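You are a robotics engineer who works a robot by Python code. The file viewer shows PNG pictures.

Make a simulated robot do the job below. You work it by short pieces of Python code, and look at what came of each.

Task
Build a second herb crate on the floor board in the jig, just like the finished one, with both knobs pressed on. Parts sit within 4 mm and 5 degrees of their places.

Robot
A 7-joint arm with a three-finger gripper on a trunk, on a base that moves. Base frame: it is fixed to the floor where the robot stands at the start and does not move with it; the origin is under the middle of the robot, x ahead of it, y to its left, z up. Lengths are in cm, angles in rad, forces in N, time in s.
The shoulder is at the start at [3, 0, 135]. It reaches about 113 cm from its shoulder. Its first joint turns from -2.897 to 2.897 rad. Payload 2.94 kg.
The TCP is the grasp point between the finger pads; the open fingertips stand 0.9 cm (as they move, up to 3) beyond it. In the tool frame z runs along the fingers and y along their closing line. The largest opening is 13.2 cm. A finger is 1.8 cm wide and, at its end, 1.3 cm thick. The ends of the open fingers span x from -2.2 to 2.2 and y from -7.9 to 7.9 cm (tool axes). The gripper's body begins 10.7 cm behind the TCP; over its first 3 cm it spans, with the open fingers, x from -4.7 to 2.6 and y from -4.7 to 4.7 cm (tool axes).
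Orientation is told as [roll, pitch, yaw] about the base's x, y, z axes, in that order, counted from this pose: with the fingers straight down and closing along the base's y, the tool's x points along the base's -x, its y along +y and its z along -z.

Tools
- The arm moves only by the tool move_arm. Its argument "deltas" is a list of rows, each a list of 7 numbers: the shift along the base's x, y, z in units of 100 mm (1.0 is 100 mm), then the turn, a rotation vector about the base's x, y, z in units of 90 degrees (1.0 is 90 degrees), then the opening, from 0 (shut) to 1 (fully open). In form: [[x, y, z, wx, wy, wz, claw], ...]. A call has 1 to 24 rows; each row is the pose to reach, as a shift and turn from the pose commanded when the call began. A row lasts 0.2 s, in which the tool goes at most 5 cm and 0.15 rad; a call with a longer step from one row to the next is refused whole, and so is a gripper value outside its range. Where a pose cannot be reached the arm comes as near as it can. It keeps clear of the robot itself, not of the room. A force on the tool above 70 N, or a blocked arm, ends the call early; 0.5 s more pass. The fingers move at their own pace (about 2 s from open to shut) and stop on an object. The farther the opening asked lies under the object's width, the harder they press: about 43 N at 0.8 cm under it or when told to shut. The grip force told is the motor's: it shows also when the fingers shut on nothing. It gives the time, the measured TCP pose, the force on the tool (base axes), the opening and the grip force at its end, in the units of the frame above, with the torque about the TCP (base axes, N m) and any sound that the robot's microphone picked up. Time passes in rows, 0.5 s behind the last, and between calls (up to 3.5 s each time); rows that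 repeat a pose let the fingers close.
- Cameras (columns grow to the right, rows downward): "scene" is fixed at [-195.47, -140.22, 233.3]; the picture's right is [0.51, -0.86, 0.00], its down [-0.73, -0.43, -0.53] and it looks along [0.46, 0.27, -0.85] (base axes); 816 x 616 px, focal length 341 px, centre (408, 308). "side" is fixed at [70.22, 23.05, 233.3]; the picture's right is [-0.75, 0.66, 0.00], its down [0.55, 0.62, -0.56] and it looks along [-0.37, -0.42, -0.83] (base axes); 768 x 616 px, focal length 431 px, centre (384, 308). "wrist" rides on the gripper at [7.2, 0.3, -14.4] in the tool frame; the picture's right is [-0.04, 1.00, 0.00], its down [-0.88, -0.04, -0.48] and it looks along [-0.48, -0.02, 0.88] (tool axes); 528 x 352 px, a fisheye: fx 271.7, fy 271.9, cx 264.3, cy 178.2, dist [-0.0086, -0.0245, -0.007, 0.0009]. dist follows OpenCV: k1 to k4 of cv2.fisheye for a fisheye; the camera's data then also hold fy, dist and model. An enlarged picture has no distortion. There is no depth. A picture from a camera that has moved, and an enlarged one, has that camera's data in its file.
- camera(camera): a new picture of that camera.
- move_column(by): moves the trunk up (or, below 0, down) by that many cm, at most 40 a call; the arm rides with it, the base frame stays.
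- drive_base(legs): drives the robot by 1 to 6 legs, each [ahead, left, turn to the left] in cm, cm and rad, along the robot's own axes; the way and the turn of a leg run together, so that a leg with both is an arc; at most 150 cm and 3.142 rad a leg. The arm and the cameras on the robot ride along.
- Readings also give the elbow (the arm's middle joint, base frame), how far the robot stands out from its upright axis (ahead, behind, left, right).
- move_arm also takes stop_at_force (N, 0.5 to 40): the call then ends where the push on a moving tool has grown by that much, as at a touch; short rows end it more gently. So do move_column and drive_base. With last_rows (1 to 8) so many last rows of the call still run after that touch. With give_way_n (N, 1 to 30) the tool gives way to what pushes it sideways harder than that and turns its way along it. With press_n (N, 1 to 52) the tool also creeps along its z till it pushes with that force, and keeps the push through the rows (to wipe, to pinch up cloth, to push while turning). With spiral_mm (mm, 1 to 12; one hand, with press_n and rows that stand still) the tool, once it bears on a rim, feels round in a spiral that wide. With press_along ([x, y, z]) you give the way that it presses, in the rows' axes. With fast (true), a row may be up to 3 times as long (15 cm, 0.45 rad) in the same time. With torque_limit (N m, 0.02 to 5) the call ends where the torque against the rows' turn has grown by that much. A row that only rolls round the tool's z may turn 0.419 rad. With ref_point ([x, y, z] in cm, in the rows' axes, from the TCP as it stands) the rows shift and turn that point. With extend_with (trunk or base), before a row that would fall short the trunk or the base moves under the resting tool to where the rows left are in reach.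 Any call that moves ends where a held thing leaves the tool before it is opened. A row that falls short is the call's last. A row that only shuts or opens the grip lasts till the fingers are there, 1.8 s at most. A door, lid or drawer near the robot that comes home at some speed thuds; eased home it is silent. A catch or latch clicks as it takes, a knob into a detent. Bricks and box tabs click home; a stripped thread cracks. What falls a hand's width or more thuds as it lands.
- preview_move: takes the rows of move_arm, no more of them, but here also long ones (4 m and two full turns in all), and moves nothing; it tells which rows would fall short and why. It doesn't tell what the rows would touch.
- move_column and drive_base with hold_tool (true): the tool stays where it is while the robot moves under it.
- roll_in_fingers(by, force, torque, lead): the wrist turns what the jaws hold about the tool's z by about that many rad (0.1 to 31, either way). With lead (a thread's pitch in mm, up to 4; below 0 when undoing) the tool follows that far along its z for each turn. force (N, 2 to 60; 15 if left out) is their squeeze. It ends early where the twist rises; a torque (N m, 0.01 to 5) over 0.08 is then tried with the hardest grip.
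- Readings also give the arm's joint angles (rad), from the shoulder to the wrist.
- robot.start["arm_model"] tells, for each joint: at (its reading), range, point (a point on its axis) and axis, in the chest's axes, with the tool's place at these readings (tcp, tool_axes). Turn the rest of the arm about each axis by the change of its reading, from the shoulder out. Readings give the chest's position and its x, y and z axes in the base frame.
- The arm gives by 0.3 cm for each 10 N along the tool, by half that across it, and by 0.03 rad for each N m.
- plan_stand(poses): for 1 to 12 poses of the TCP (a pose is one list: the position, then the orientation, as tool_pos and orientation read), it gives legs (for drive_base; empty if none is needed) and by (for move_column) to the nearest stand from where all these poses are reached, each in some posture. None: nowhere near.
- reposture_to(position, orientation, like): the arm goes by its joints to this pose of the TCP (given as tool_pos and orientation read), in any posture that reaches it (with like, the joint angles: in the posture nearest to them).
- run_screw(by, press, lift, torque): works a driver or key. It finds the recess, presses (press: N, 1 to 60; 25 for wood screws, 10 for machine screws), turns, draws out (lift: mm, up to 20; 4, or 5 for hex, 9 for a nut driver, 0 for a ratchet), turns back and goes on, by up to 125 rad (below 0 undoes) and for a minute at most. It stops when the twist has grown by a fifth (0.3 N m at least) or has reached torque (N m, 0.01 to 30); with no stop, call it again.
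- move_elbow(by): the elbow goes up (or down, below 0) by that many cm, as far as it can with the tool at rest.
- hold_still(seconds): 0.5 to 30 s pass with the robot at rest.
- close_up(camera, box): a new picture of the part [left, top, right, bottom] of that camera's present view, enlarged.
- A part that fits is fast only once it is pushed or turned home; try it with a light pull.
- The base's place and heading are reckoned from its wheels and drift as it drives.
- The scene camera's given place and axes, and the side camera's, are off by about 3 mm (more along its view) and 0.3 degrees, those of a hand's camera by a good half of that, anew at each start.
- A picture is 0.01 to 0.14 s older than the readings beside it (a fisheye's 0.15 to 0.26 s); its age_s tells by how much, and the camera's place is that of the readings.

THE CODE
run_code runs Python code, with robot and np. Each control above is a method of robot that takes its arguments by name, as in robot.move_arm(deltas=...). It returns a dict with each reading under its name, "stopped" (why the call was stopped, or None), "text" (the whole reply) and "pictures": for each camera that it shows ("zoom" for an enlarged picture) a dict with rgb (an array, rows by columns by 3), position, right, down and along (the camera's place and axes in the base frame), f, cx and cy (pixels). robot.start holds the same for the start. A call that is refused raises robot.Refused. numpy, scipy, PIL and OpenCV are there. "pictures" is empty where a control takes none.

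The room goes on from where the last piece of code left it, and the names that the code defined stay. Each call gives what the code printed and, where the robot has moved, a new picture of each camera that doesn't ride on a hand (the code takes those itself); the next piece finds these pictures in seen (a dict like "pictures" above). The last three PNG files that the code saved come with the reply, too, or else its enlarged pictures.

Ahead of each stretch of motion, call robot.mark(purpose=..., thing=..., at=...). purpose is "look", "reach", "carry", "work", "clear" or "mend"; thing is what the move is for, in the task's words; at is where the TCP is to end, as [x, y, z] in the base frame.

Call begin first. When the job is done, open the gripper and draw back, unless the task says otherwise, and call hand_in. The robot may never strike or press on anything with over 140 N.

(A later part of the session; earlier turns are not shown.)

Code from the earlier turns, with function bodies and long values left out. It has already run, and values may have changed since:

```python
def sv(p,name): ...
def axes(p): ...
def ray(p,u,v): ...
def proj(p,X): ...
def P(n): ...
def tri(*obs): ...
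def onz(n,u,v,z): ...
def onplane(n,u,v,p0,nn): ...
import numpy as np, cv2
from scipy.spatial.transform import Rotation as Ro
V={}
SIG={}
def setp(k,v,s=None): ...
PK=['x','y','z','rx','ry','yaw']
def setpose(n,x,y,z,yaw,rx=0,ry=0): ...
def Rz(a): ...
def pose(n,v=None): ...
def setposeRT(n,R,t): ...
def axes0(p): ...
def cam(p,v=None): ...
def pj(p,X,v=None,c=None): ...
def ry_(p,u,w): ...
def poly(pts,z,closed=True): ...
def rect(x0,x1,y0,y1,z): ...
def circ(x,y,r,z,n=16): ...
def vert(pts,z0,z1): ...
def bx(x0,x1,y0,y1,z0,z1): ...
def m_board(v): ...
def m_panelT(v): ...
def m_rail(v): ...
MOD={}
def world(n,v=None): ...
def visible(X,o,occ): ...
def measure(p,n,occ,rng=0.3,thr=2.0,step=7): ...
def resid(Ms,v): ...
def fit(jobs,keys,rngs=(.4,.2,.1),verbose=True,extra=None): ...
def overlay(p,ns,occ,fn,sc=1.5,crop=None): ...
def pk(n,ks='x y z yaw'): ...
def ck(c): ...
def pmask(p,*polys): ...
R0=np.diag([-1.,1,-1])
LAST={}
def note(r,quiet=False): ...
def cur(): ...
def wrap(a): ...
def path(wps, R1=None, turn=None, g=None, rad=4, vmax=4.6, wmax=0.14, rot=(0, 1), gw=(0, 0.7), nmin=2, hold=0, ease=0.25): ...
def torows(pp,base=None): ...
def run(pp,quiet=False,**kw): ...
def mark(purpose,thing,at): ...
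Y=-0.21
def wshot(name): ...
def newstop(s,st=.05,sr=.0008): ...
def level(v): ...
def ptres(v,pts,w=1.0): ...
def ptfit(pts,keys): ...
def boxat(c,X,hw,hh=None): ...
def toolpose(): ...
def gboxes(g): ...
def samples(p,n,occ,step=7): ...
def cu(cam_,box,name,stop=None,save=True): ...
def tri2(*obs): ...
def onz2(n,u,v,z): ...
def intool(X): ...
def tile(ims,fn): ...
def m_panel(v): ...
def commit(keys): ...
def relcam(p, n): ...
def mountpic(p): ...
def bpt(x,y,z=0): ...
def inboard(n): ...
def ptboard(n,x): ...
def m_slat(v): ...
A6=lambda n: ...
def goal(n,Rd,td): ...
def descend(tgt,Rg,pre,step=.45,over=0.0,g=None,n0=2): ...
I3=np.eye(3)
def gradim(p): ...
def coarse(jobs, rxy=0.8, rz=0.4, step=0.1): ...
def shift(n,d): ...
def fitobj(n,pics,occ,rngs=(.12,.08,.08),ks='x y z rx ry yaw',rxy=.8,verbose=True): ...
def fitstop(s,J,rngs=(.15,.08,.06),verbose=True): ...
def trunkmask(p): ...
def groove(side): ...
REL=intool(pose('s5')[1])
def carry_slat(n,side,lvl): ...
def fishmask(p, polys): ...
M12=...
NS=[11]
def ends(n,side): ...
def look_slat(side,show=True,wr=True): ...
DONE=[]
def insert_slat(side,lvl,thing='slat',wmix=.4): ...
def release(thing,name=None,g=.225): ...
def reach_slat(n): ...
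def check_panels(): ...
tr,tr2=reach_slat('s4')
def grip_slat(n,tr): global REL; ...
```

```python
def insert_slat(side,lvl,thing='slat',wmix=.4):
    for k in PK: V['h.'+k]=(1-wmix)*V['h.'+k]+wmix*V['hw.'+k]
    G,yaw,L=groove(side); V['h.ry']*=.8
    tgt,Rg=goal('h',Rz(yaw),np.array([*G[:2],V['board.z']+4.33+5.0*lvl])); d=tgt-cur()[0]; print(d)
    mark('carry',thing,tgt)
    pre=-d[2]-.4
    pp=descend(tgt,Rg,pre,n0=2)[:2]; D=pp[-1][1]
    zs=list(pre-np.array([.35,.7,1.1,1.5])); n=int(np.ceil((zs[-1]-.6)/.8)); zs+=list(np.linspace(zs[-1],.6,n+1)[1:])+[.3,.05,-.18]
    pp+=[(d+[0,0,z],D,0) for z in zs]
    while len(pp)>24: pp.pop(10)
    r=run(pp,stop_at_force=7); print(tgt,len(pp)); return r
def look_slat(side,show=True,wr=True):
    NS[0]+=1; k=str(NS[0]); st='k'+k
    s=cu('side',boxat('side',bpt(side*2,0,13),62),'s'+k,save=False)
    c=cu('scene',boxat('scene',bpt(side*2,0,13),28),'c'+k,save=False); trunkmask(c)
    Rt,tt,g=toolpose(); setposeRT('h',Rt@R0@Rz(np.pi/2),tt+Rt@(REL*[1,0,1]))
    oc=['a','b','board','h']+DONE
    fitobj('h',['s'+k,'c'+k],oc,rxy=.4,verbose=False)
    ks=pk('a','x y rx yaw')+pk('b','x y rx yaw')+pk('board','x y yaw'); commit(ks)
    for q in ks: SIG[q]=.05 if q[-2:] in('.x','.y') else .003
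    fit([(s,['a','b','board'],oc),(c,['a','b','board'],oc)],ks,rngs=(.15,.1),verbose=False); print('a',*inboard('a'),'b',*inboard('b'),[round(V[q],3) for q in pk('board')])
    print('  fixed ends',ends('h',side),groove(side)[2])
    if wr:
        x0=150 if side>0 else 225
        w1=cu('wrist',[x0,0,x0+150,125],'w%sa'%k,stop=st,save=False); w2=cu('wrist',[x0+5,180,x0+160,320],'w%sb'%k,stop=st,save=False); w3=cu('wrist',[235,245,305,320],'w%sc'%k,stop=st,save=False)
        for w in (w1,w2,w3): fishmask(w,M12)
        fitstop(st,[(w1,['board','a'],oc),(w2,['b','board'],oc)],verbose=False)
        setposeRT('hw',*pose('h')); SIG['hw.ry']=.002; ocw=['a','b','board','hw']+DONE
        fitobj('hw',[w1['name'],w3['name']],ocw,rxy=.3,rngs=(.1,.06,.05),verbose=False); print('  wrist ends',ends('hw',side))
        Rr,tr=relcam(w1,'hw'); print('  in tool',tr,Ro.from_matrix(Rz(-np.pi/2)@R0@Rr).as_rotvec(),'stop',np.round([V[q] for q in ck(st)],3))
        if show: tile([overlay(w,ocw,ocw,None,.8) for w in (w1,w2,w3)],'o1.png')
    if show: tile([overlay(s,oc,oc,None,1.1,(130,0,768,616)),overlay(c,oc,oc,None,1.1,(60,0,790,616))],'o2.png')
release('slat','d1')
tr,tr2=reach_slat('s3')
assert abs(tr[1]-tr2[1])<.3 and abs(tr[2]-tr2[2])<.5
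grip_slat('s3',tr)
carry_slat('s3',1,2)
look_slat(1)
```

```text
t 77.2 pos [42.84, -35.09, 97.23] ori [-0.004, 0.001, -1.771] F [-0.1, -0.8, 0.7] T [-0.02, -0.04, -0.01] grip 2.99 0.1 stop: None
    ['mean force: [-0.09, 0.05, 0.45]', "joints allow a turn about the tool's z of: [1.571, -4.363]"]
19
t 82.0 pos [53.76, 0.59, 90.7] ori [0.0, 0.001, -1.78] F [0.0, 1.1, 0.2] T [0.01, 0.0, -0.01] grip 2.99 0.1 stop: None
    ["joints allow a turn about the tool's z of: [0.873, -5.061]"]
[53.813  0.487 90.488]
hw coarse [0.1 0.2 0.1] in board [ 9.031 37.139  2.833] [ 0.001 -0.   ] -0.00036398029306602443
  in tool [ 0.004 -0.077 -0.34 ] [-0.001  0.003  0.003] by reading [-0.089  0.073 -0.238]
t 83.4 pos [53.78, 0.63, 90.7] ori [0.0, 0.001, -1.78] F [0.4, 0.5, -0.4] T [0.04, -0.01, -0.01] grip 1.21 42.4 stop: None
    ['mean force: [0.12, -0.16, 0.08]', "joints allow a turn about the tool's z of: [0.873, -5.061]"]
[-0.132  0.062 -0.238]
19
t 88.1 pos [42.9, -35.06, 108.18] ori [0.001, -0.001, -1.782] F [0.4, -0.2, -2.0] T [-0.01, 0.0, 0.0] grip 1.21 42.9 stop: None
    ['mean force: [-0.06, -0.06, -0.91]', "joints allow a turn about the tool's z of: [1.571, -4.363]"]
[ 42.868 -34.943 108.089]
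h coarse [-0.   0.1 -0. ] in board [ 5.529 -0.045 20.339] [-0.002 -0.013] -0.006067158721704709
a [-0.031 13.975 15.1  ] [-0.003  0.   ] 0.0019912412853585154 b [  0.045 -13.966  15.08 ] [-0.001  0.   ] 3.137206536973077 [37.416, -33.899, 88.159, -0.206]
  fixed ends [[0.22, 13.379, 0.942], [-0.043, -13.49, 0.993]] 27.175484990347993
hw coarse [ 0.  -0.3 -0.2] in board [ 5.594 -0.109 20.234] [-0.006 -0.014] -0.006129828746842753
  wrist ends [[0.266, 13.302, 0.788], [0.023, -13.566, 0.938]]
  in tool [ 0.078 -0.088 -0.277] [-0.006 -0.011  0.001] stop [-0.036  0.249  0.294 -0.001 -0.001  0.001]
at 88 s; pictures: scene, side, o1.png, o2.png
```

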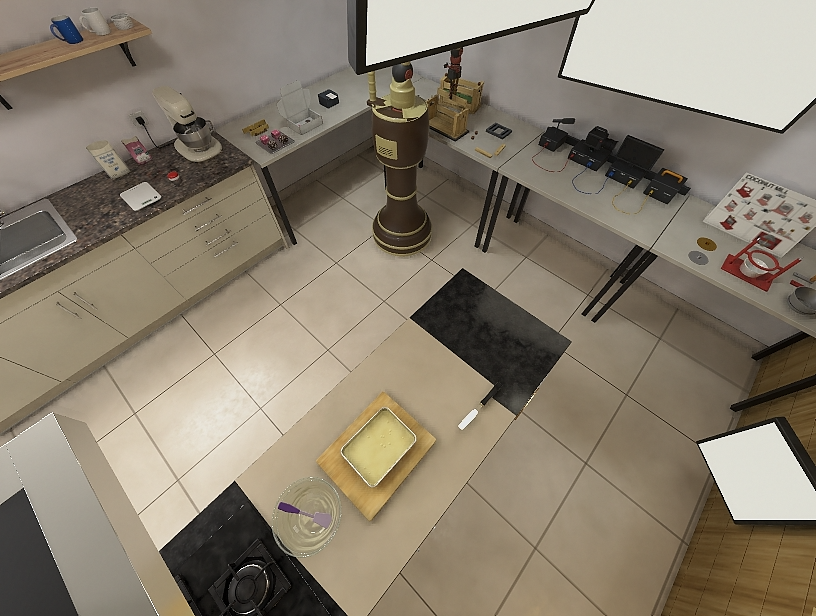

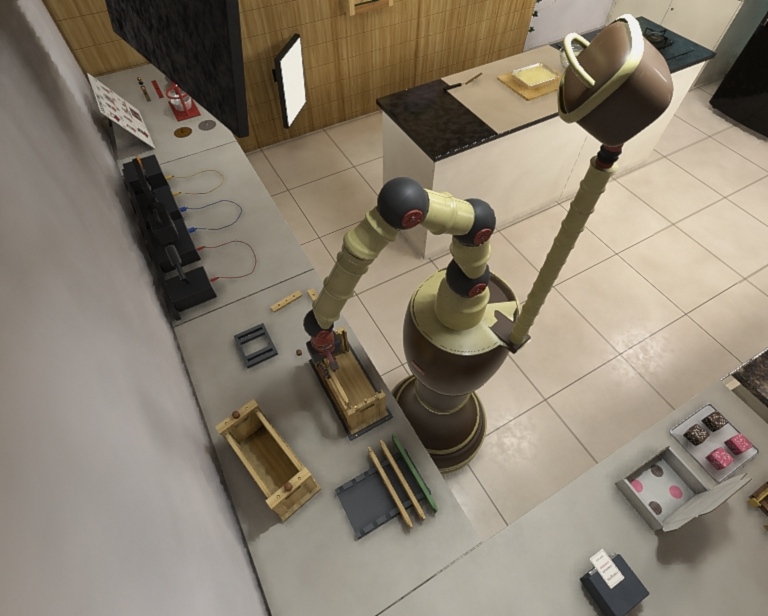

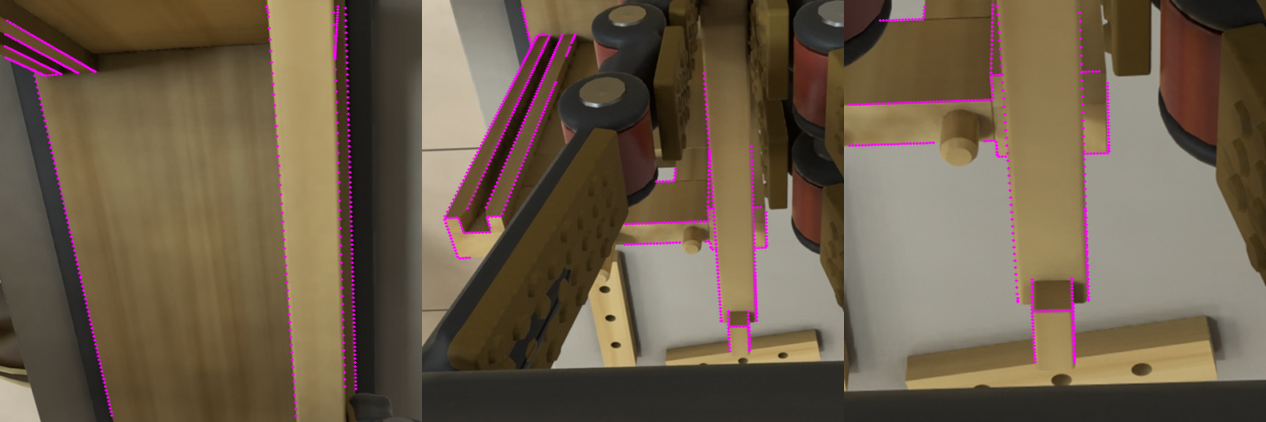

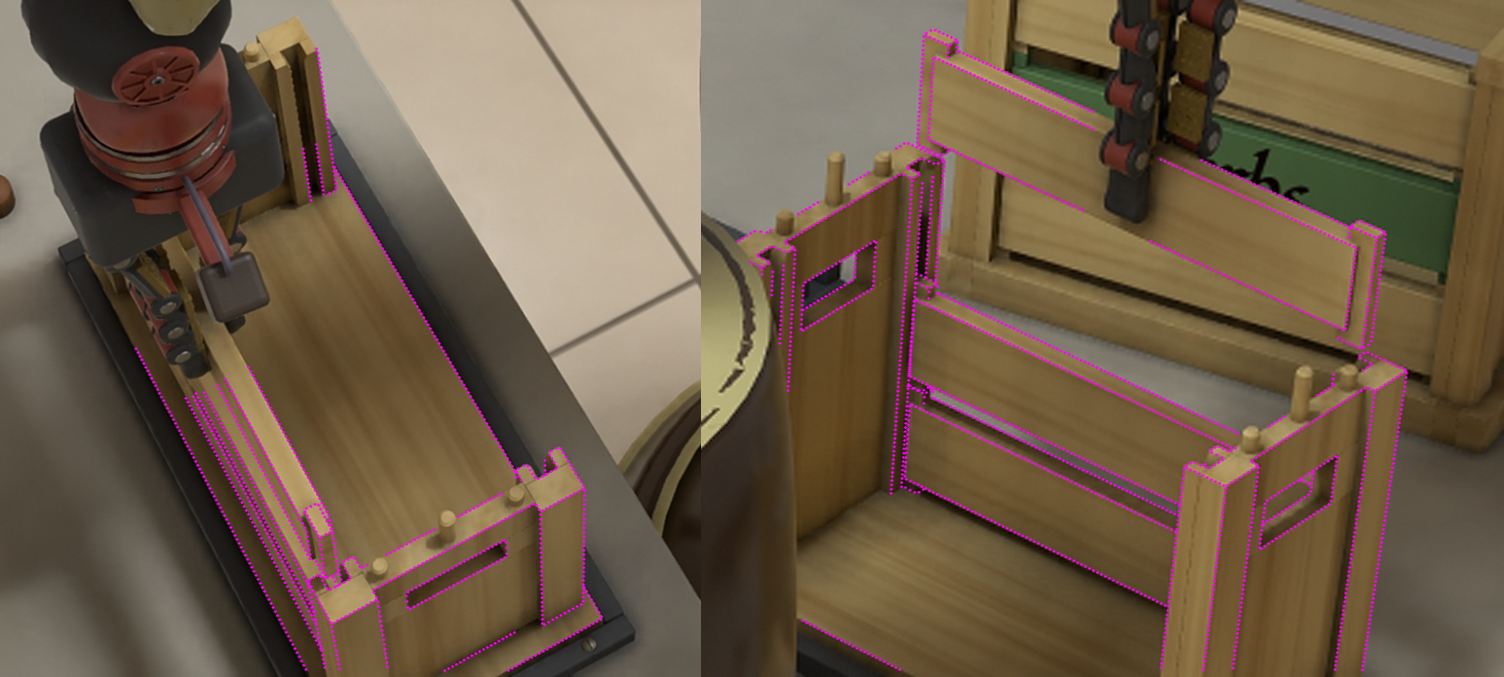

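```python
V['h.yaw']+=.002; V['hw.yaw']+=.002
r=insert_slat(1,2)
look_slat(1,wr=False)
```

```text
[-0.042  0.082 -5.967]
t 91.9 pos [42.8, -34.86, 102.25] ori [-0.005, 0.0, -1.774] F [-0.3, 0.0, 0.3] T [-0.21, 0.06, -0.04] grip 1.21 42.7 stop: stopped in row 14: the force on the tool changed by as much as was asked; the commanded pose now lies on the row's line, as far along as the tool got
    ["joints allow a turn about the tool's z of: [1.571, -4.363]", "stopped in row 14: the force on the tool changed by as much as was asked; the commanded pose now lies on the row's line, as far along as the tool got"]
[ 42.858 -34.978 102.213] 14
h coarse [-0.  -0.   0.1] in board [ 5.482 -0.008 14.366] [ 0. -0.] 0.0011073937893104284
a [-0.062 13.973 15.1  ] [-0.003  0.   ] 0.001965875244758864 b [  0.045 -13.944  15.08 ] [-0.  0.] 3.1399811424049995 [37.409, -33.899, 88.159, -0.206]
  fixed ends [[0.03, 13.415, -5.004], [-0.038, -13.455, -5.009]] 27.136124012305594
at 92 s; pictures: scene, side, o2.png
```

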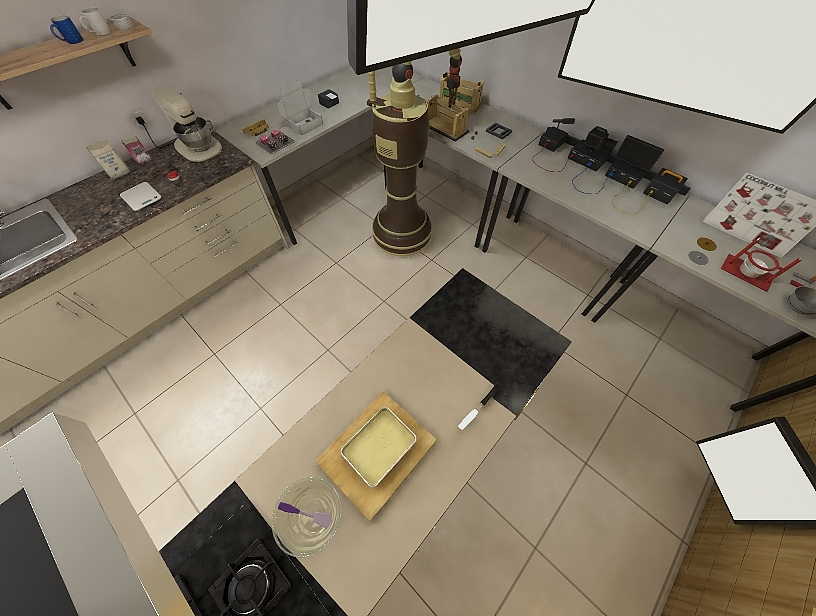

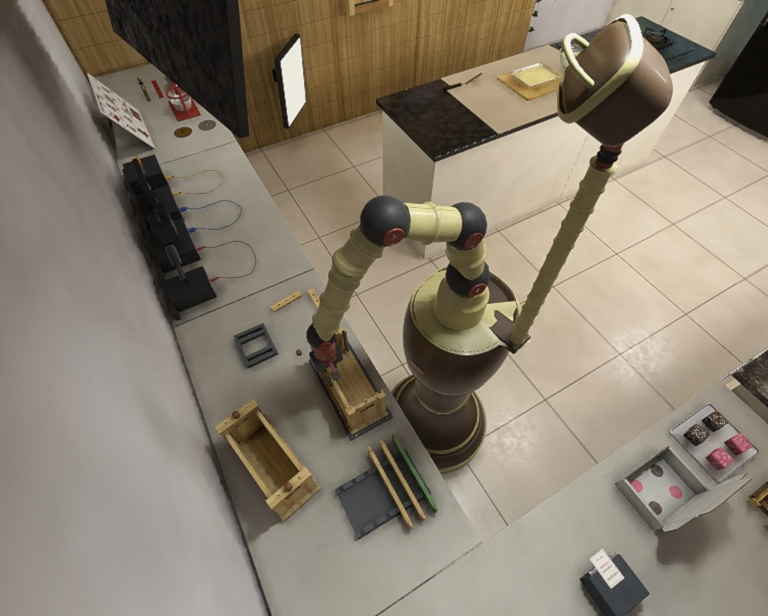

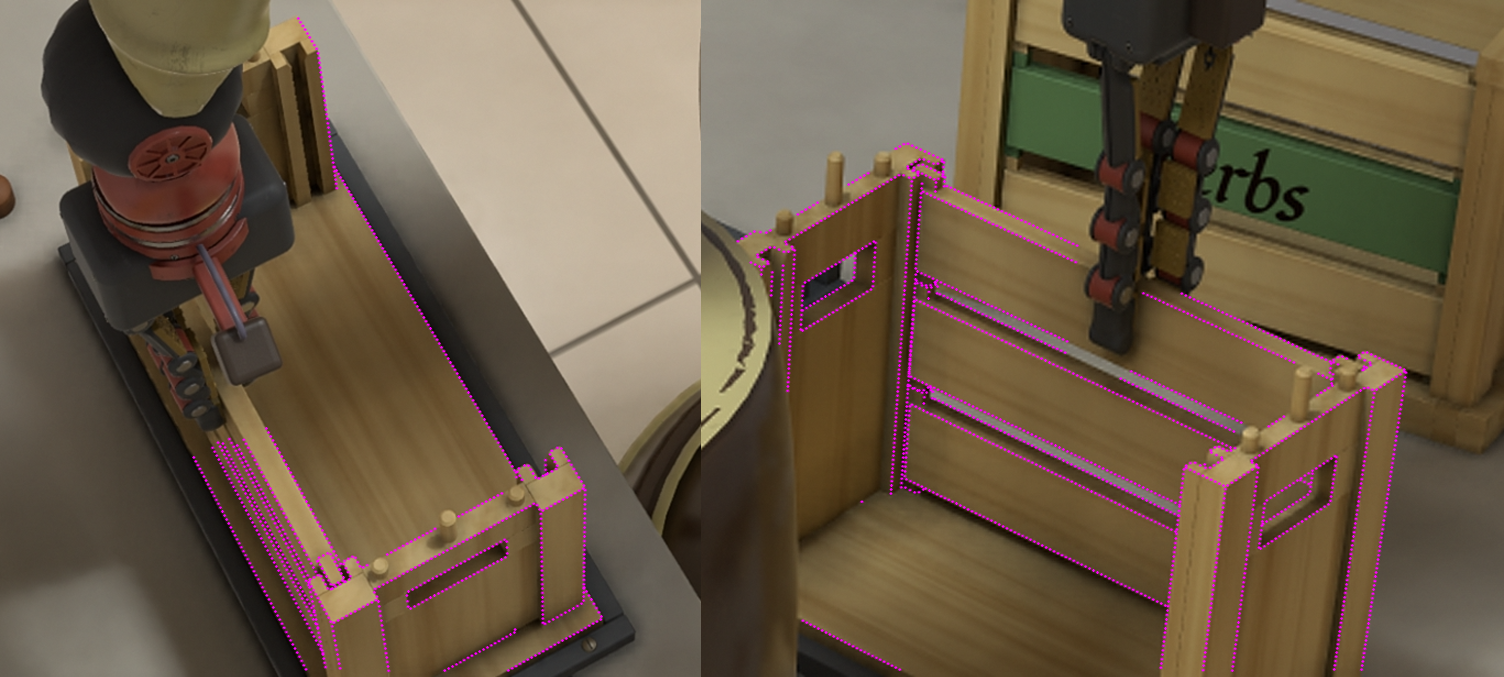

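```python
release('slat','d2')
tr,tr2=reach_slat('s2')
assert abs(tr[1]-tr2[1])<.3 and abs(tr[2]-tr2[2])<.5
grip_slat('s2',tr)
carry_slat('s2',-1,0)
look_slat(-1); print(LAST['joint angles'])
print(robot.preview_move(deltas=[[0,0,-.4*i,0,0,0,0] for i in range(1,5)])['text'])
```

```text
t 92.9 pos [42.72, -34.85, 102.15] ori [-0.007, 0.0, -1.774] F [-0.1, 0.0, -0.2] T [0.01, -0.01, 0.0] grip 3.01 0.0 stop: None
    ['mean force: [0.3, 0.11, 0.28]', "joints allow a turn about the tool's z of: [1.571, -4.363]"]
18
t 97.5 pos [49.36, 1.25, 90.66] ori [0.002, 0.005, -1.782] F [0.2, -0.6, 0.7] T [0.0, 0.01, 0.03] grip 3.01 0.0 stop: None
    ["joints allow a turn about the tool's z of: [0.698, -5.061]"]
[49.406  1.401 90.489]
hw coarse [-0.1 -0.2 -0.2] in board [ 4.458 37.179  2.859] [-0.001 -0.   ] -0.0009591880197617959
  in tool [ 0.213 -0.091 -0.403] [-0.005  0.005  0.003] by reading [ 0.159  0.014 -0.278]
t 98.9 pos [49.37, 1.17, 90.49] ori [0.002, 0.004, -1.782] F [0.5, -0.4, -0.3] T [0.02, -0.02, -0.04] grip 1.19 43.1 stop: None
    ['mean force: [-0.15, -0.21, -0.17]', "joints allow a turn about the tool's z of: [0.698, -5.061]"]
[ 0.235 -0.012 -0.448]
20
t 103.6 pos [32.17, -32.8, 108.01] ori [0.0, 0.0, -1.768] F [0.2, 0.0, -0.1] T [-0.02, 0.01, 0.05] grip 1.19 42.5 stop: None
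    ['mean force: [0.08, -0.12, -1.0]', "joints allow a turn about the tool's z of: [1.571, -4.363]"]
[ 31.974 -32.989 107.885]
h coarse [-0. -0. -0.] in board [-5.386  0.218 20.267] [-0.004 -0.007] 0.005558962938275001
a [-0.05  13.977 15.1  ] [-0.003  0.   ] -0.00039422785512339145 b [ -0.033 -13.983  15.08 ] [0.002 0.   ] 3.137899486299501 [37.428, -33.898, 88.159, -0.204]
  fixed ends [[0.129, 13.633, 0.834], [0.203, -13.237, 0.947]] 27.141790434867247
hw coarse [0.1 0.1 0.1] in board [-5.365  0.45  20.046] [-0.038 -0.006] 0.006086134833201929
  wrist ends [[0.132, 13.706, 0.164], [0.273, -13.145, 1.18]]
  in tool [ 0.468 -0.093 -0.159] [-0.035 -0.005  0.003] stop [-0.001  0.15   0.001 -0.003  0.    -0.001]
[0.387, -0.08, 0.766, 2.086, 0.002, 0.368, 1.381]
every row is in reach
at 104 s; pictures: scene, side, o1.png, o2.png
```

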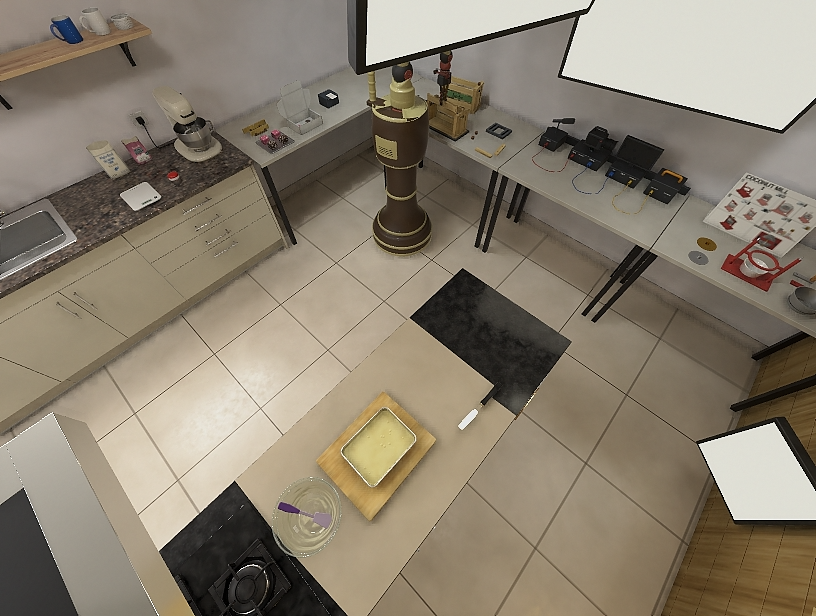

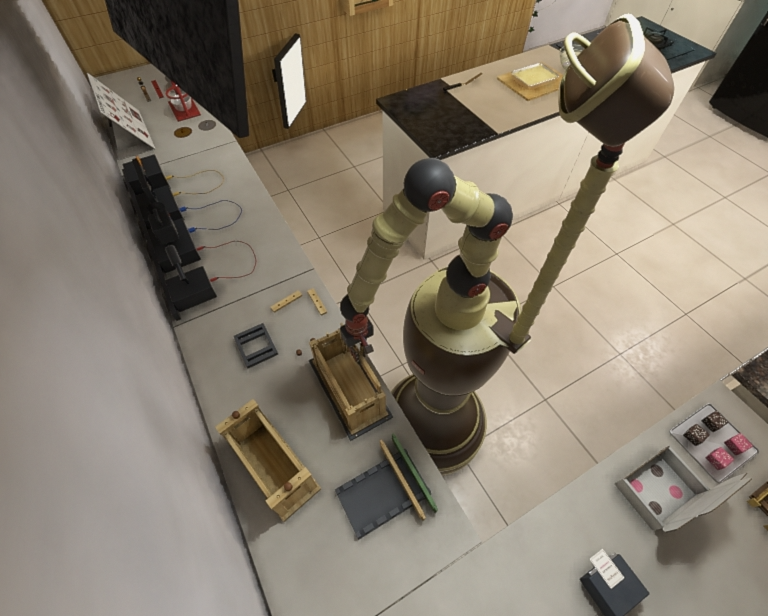

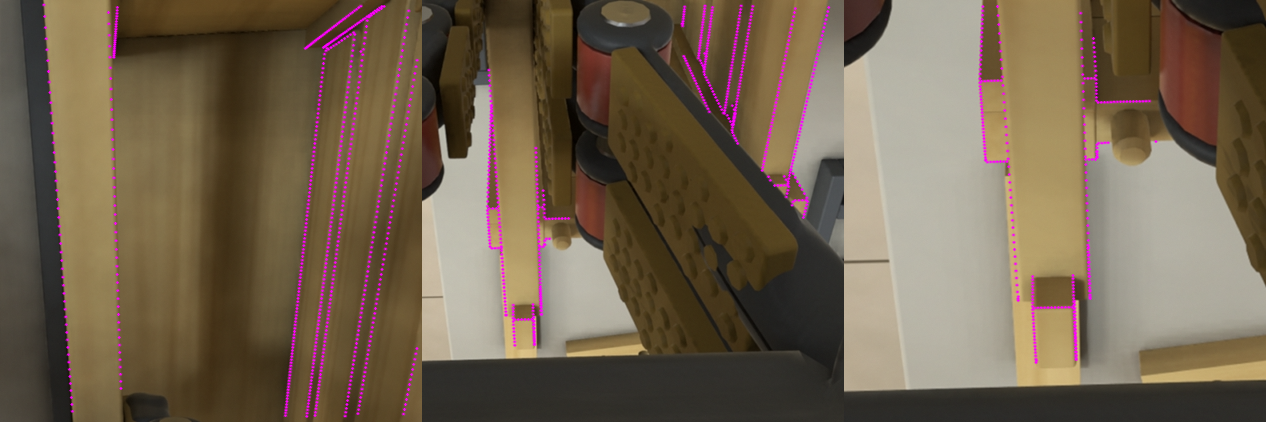

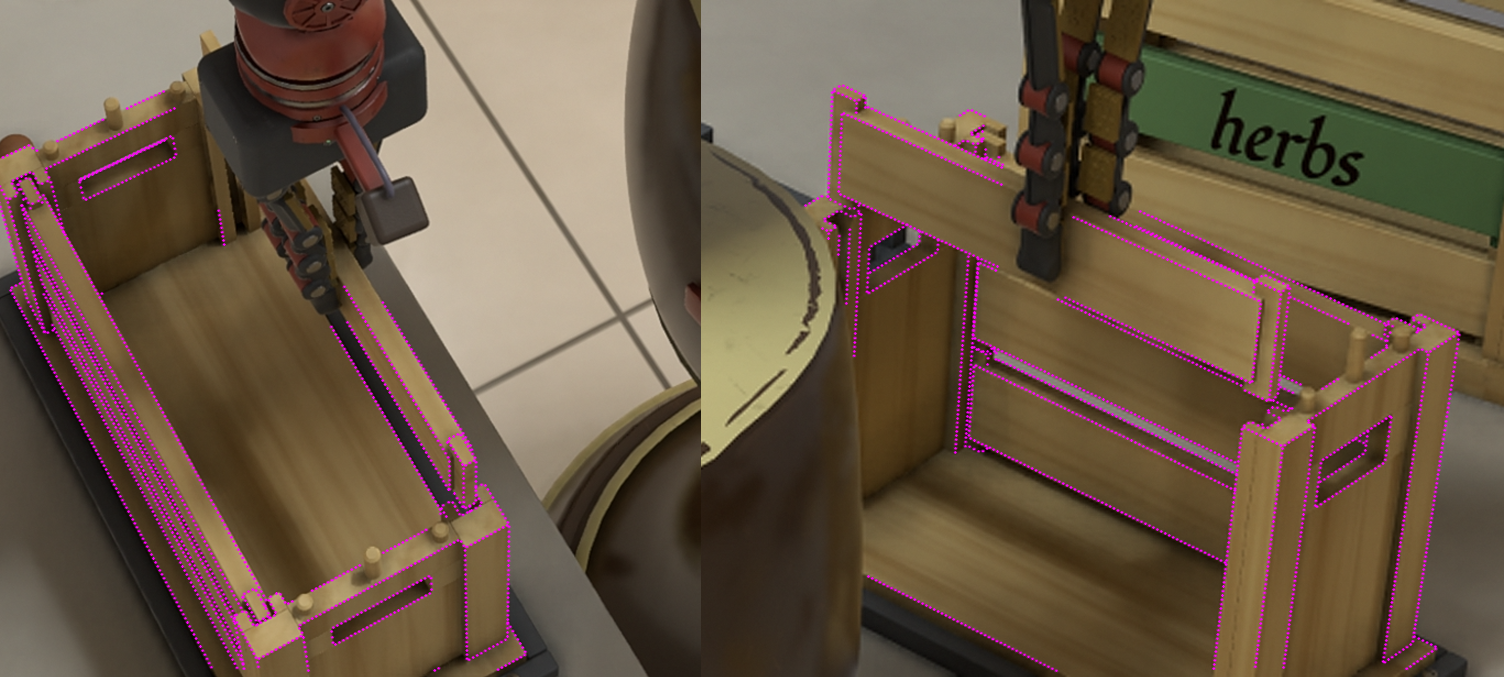

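```python
r=insert_slat(-1,0,wmix=0)
look_slat(-1,wr=False)
```

```text
[ -0.18   -0.182 -15.938]
t 111.6 pos [31.91, -33.02, 92.18] ori [-0.007, 0.007, -1.771] F [0.9, 0.7, 1.1] T [0.0, -0.01, -0.06] grip 1.19 43.3 stop: stopped in row 24: the force on the tool changed by as much as was asked; the commanded pose now lies on the row's line, as far along as the tool got
    ["joints allow a turn about the tool's z of: [4.363, -4.363]", "stopped in row 24: the force on the tool changed by as much as was asked; the commanded pose now lies on the row's line, as far along as the tool got"]
[ 31.99  -32.982  92.072] 24
h coarse [-0.  -0.  -0.1] in board [-5.593 -0.003  4.369] [0.    0.002] 0.0007235577169246233
a [-0.05  13.968 15.1  ] [-0.003  0.   ] -0.0027009633733802553 b [ -0.084 -14.017  15.08 ] [0.003 0.   ] 3.1410388828871105 [37.424, -33.895, 88.159, -0.203]
  fixed ends [[-0.04, 13.454, -15.002], [-0.021, -13.416, -15.014]] 27.196826416226752
at 112 s; pictures: scene, side, o2.png
```

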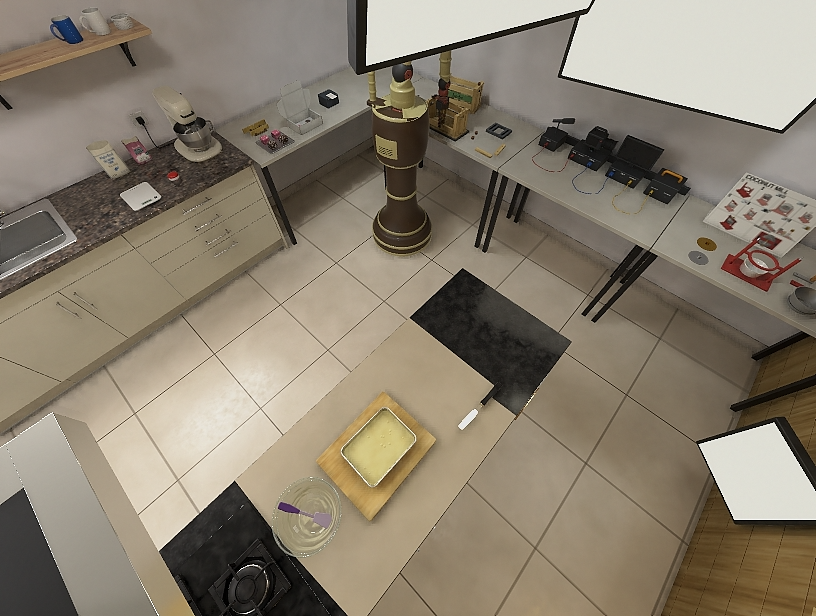

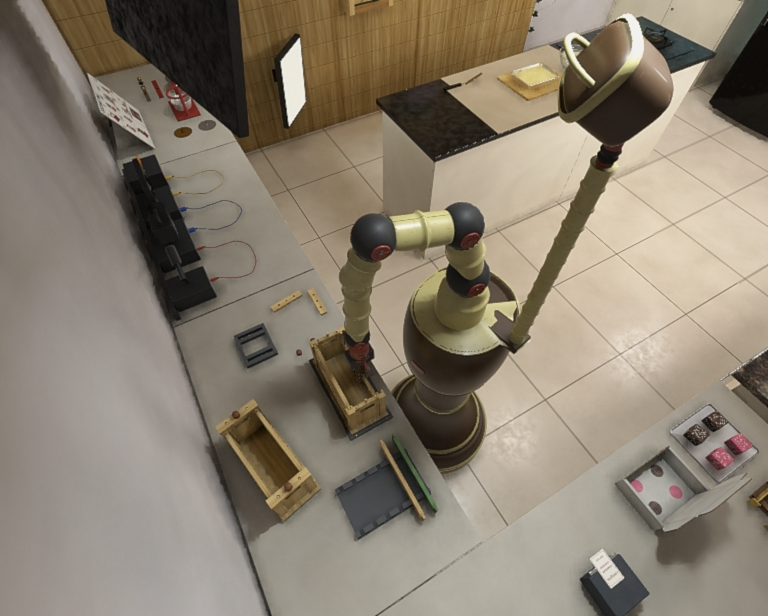

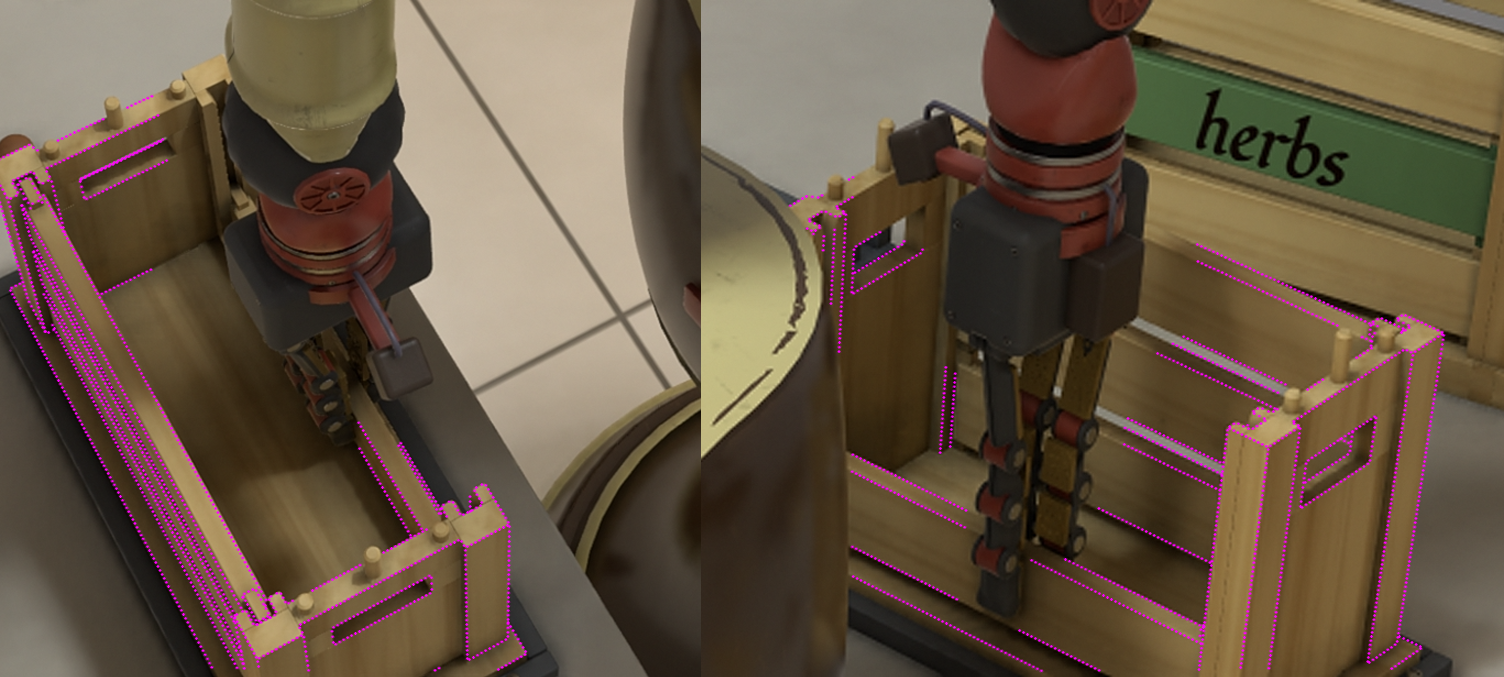

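```python
release('slat','d3')
tr,tr2=reach_slat('s0')
assert abs(tr[1]-tr2[1])<.3 and abs(tr[2]-tr2[2])<.5
grip_slat('s0',tr)
carry_slat('s0',-1,1)
look_slat(-1)
```

```text
t 112.6 pos [31.87, -33.02, 92.13] ori [-0.007, 0.007, -1.771] F [-1.3, 0.1, 0.0] T [0.0, 0.03, -0.01] grip 3.01 0.0 stop: None
    ['mean force: [0.04, -0.14, 0.54]', "joints allow a turn about the tool's z of: [4.363, -4.363]"]
20
t 117.7 pos [40.6, 3.48, 90.48] ori [0.001, -0.006, -1.78] F [0.6, -0.4, -0.4] T [-0.01, -0.02, -0.01] grip 3.01 0.0 stop: None
    ["joints allow a turn about the tool's z of: [0.698, -5.236]"]
[40.6    3.264 90.488]
hw coarse [-0.   0.2  0.1] in board [-4.408 37.237  2.893] [ 0. -0.] -0.00429781150045377
  in tool [-0.107 -0.067 -0.514] [0.006 0.002 0.004] by reading [-0.214  0.045 -0.457]
t 118.9 pos [40.62, 3.52, 90.5] ori [-0.001, -0.006, -1.78] F [0.5, 0.9, -0.1] T [0.02, 0.03, 0.01] grip 1.22 36.3 stop: None
    ['mean force: [0.18, -0.09, 0.28]', "joints allow a turn about the tool's z of: [0.698, -5.236]"]
[-0.257  0.033 -0.436]
19
t 123.6 pos [32.05, -32.46, 107.88] ori [-0.001, 0.002, -1.772] F [-0.6, -0.9, -1.0] T [-0.01, 0.0, -0.01] grip 1.22 42.8 stop: None
    ['mean force: [0.07, 0.03, -0.5]', "joints allow a turn about the tool's z of: [1.571, -4.363]"]
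[ 32.02  -32.537 107.897]
h coarse [-0. -0. -0.] in board [-5.612  0.016 20.157] [ 0.007 -0.014] -0.0007955950844192622
a [-0.042 13.96  15.1  ] [-0.004  0.   ] -0.0031757437691112504 b [ -0.08 -14.03  15.08] [0.004 0.   ] -3.140527562256917 [37.42, -33.886, 88.159, -0.203]
  fixed ends [[0.01, 13.503, 0.874], [0.023, -13.367, 0.687]] 27.213271954055912
hw coarse [ 0.  0. -0.] in board [-5.611  0.032 20.152] [ 0.003 -0.014] 0.0013125840099297752
  wrist ends [[-0.026, 13.509, 0.814], [0.046, -13.362, 0.737]]
  in tool [-0.084 -0.089 -0.434] [ 0.004 -0.012  0.   ] stop [ 0.046  0.112  0.12  -0.003 -0.     0.002]
at 124 s; pictures: scene, side, o1.png, o2.png
```

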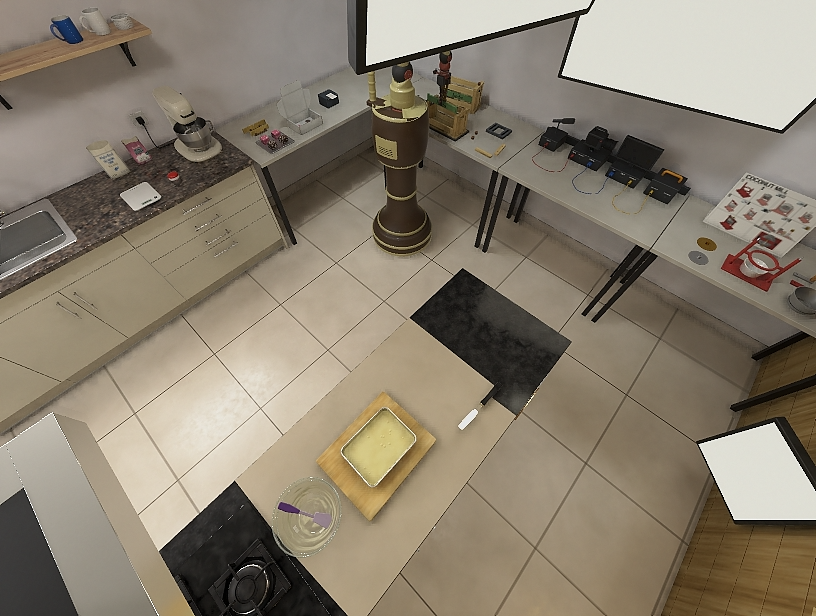

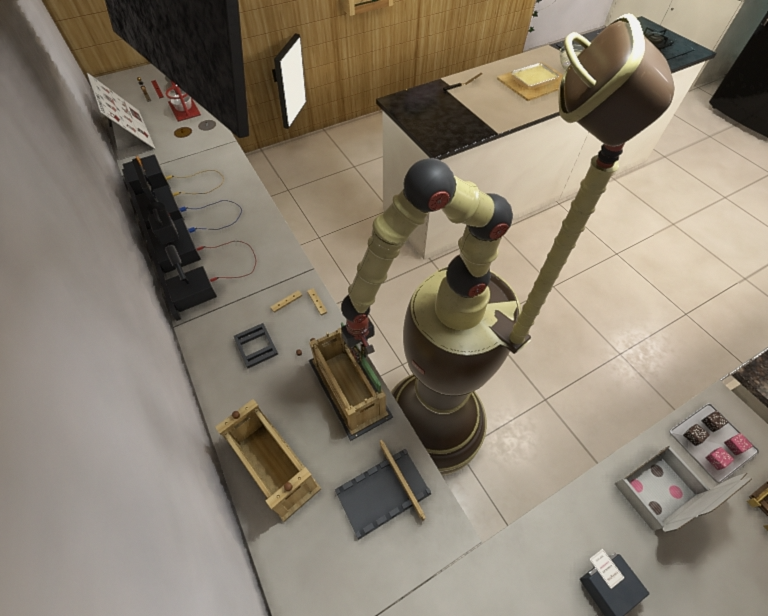

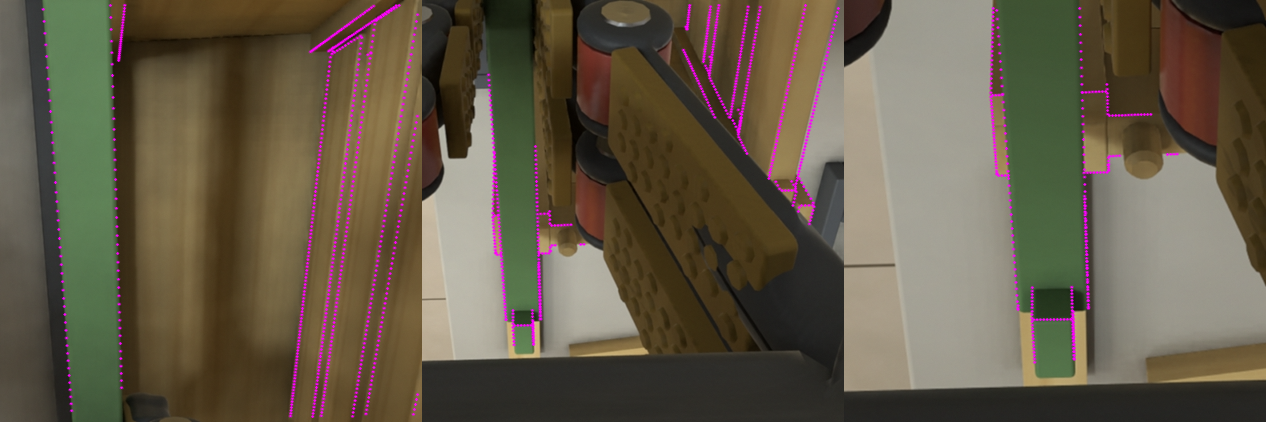

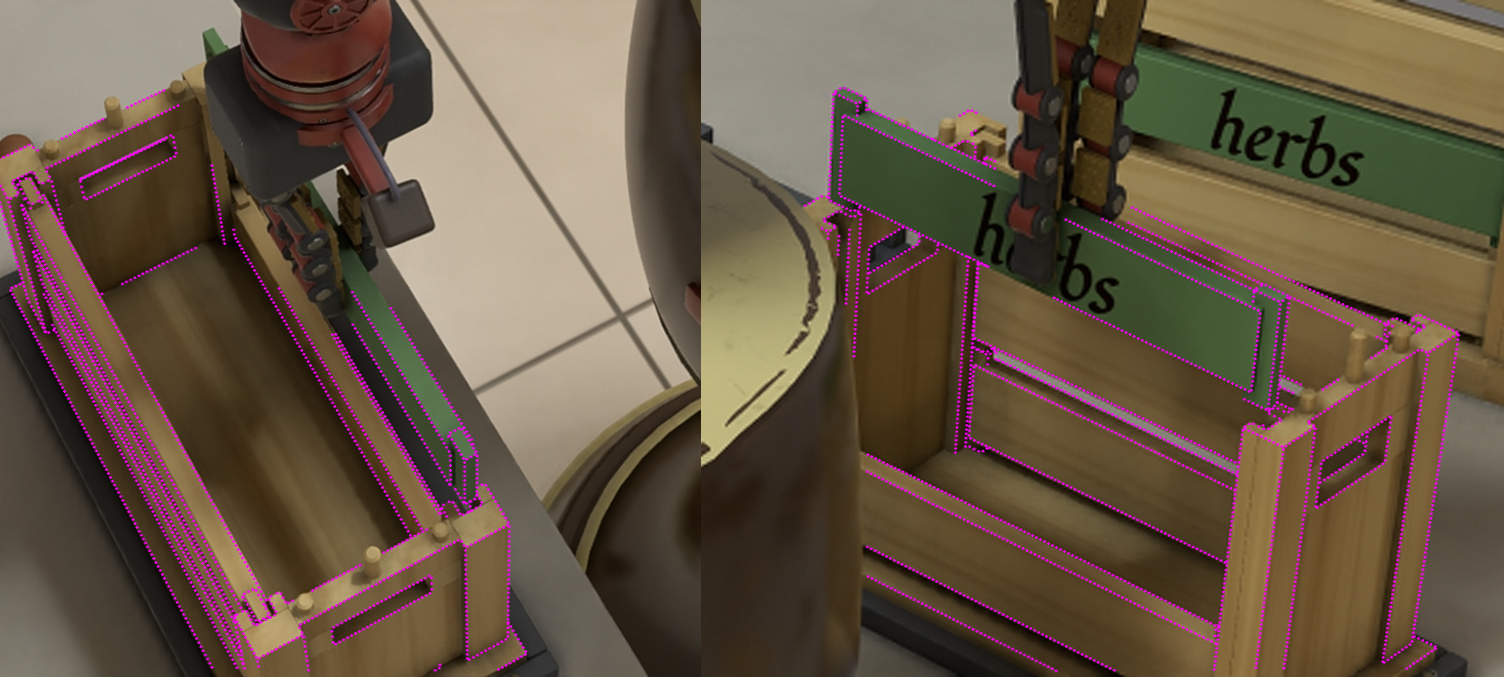

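```python
r=insert_slat(-1,1,'green slat')
look_slat(-1,wr=False)
```

```text
[  0.031  -0.057 -10.828]
t 129.3 pos [32.0, -32.88, 97.12] ori [-0.008, 0.009, -1.775] F [-0.9, -0.9, 1.8] T [0.41, -0.11, 0.01] grip 1.22 43.2 stop: None
    ["joints allow a turn about the tool's z of: [1.571, -6.283]"]
[ 32.081 -32.517  97.052] 20
h coarse [ 0.1  0.1 -0.1] in board [-5.461 -0.266  9.371] [0.001 0.002] -0.0019860117040093987
a [ 0.022 13.898 15.1  ] [-0.002  0.   ] -0.0017700314452907305 b [ -0.03  -14.182  15.08 ] [0.009 0.   ] -3.1411986719556126 [37.429, -33.889, 88.159, -0.203]
  fixed ends [[0.028, 13.311, -9.998], [0.028, -13.559, -10.017]] 27.292223214996472
at 129 s; pictures: scene, side, o2.png
```

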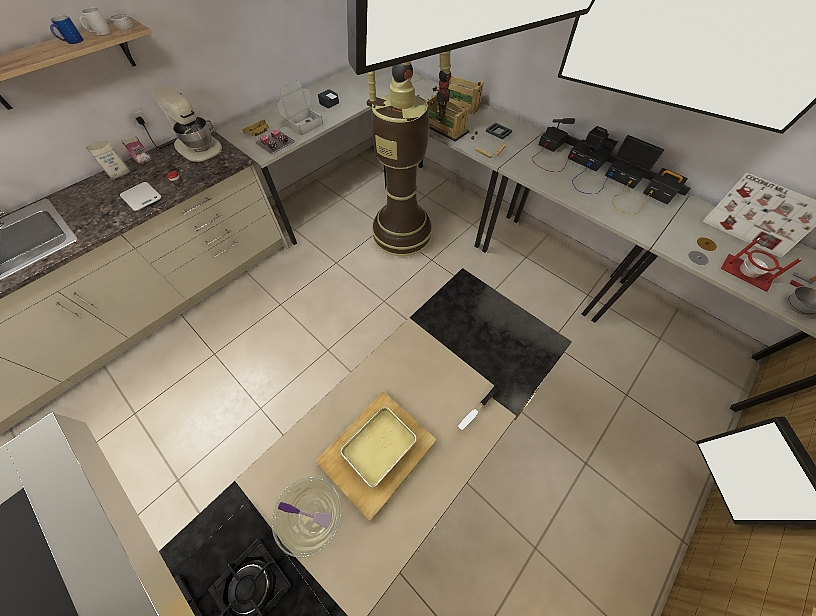

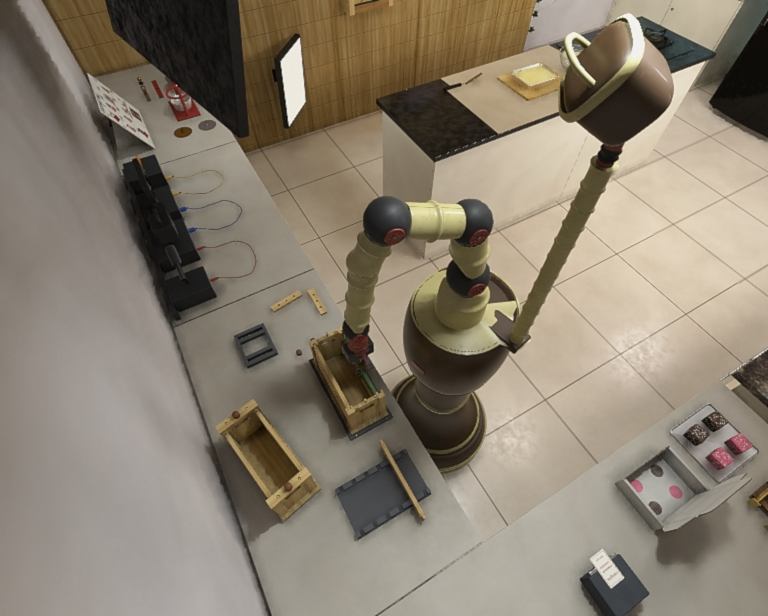

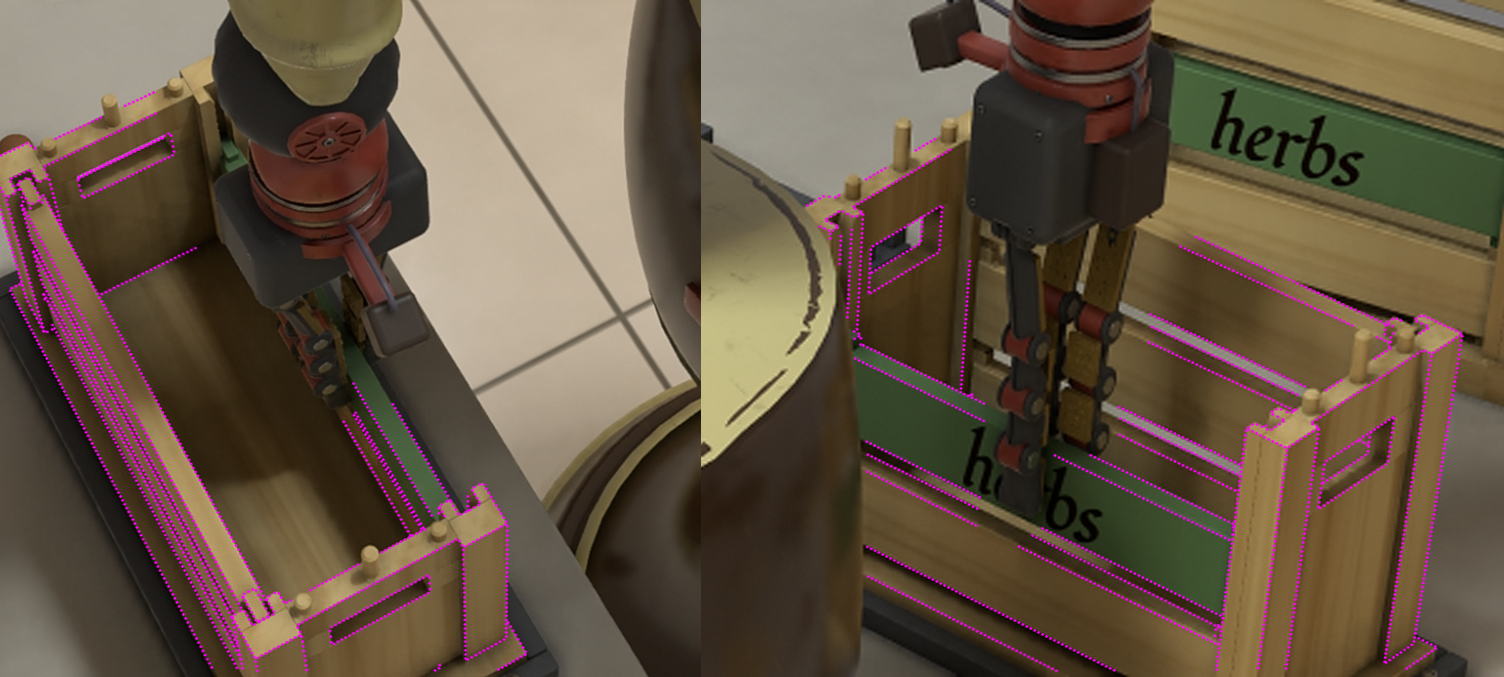

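```python
MOD['d4']=m_slat; setposeRT('d4',*pose('h')); DONE.append('d4')
p0,Rc=cur(); mark('clear','green slat',[*p0[:2],110])
d=Rz(Y)@[0,.2,.06]
r=run([(d,I3,0.0),(d,I3,.225)]); shift('d4',d)
tr,tr2=reach_slat('s1')
assert abs(tr[1]-tr2[1])<.3 and abs(tr[2]-tr2[2])<.5
grip_slat('s1',tr)
carry_slat('s1',-1,2)
look_slat(-1)
```

```text
t 130.4 pos [32.05, -32.7, 96.97] ori [-0.011, 0.001, -1.776] F [0.2, -0.9, 0.1] T [0.01, 0.01, 0.02] grip 3.0 0.0 stop: None
    ["joints allow a turn about the tool's z of: [1.571, -6.283]"]
19
t 134.8 pos [45.28, 2.69, 90.97] ori [0.002, -0.006, -1.775] F [-0.2, 0.1, -0.4] T [0.02, 0.02, 0.01] grip 3.0 0.1 stop: None
    ["joints allow a turn about the tool's z of: [0.698, -5.236]"]
[45.005  2.337 90.489]
hw coarse [ 0.1  0.3 -0.1] in board [ 0.147 37.44   2.727] [-0.002 -0.001] -0.0038801511818595496
  in tool [-0.041 -0.297 -0.034] [ 0.001  0.003 -0.002] by reading [-0.401 -0.197  0.033]
t 136.1 pos [45.01, 2.61, 90.46] ori [0.0, -0.006, -1.775] F [0.0, 0.2, 0.4] T [0.03, -0.02, 0.0] grip 1.22 42.5 stop: None
    ["joints allow a turn about the tool's z of: [0.698, -5.236]"]
[-0.271  0.051 -0.477]
20
t 141.0 pos [31.92, -32.92, 107.62] ori [0.001, 0.001, -1.775] F [-1.1, 0.3, -0.3] T [0.02, 0.01, -0.01] grip 1.22 42.4 stop: None
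    ['mean force: [0.27, -0.04, -0.68]', "joints allow a turn about the tool's z of: [1.571, -4.363]"]
[ 32.065 -32.65  107.857]
h coarse [-0.   0.1 -0. ] in board [-5.644 -0.34  19.957] [ 0.008 -0.01 ] -0.005061062986953169
a [ 0.025 13.964 15.1  ] [-0.003  0.   ] -0.0016327749061045705 b [ -0.022 -14.043  15.08 ] [0.007 0.   ] -3.140361405127323 [37.429, -33.895, 88.159, -0.203]
  fixed ends [[-0.061, 13.172, 0.685], [-0.147, -13.697, 0.474]] 27.222265854137
hw coarse [ 0.1 -0.1  0.1] in board [-5.535 -0.32  20.126] [ 0.013 -0.01 ] -0.003240219221865267
  wrist ends [[0.025, 13.206, 0.919], [-0.015, -13.662, 0.579]]
  in tool [-0.008 -0.079 -0.543] [ 0.007 -0.009 -0.001] stop [ 0.012  0.252 -0.008  0.002 -0.002 -0.001]
at 141 s; pictures: scene, side, o1.png, o2.png
```

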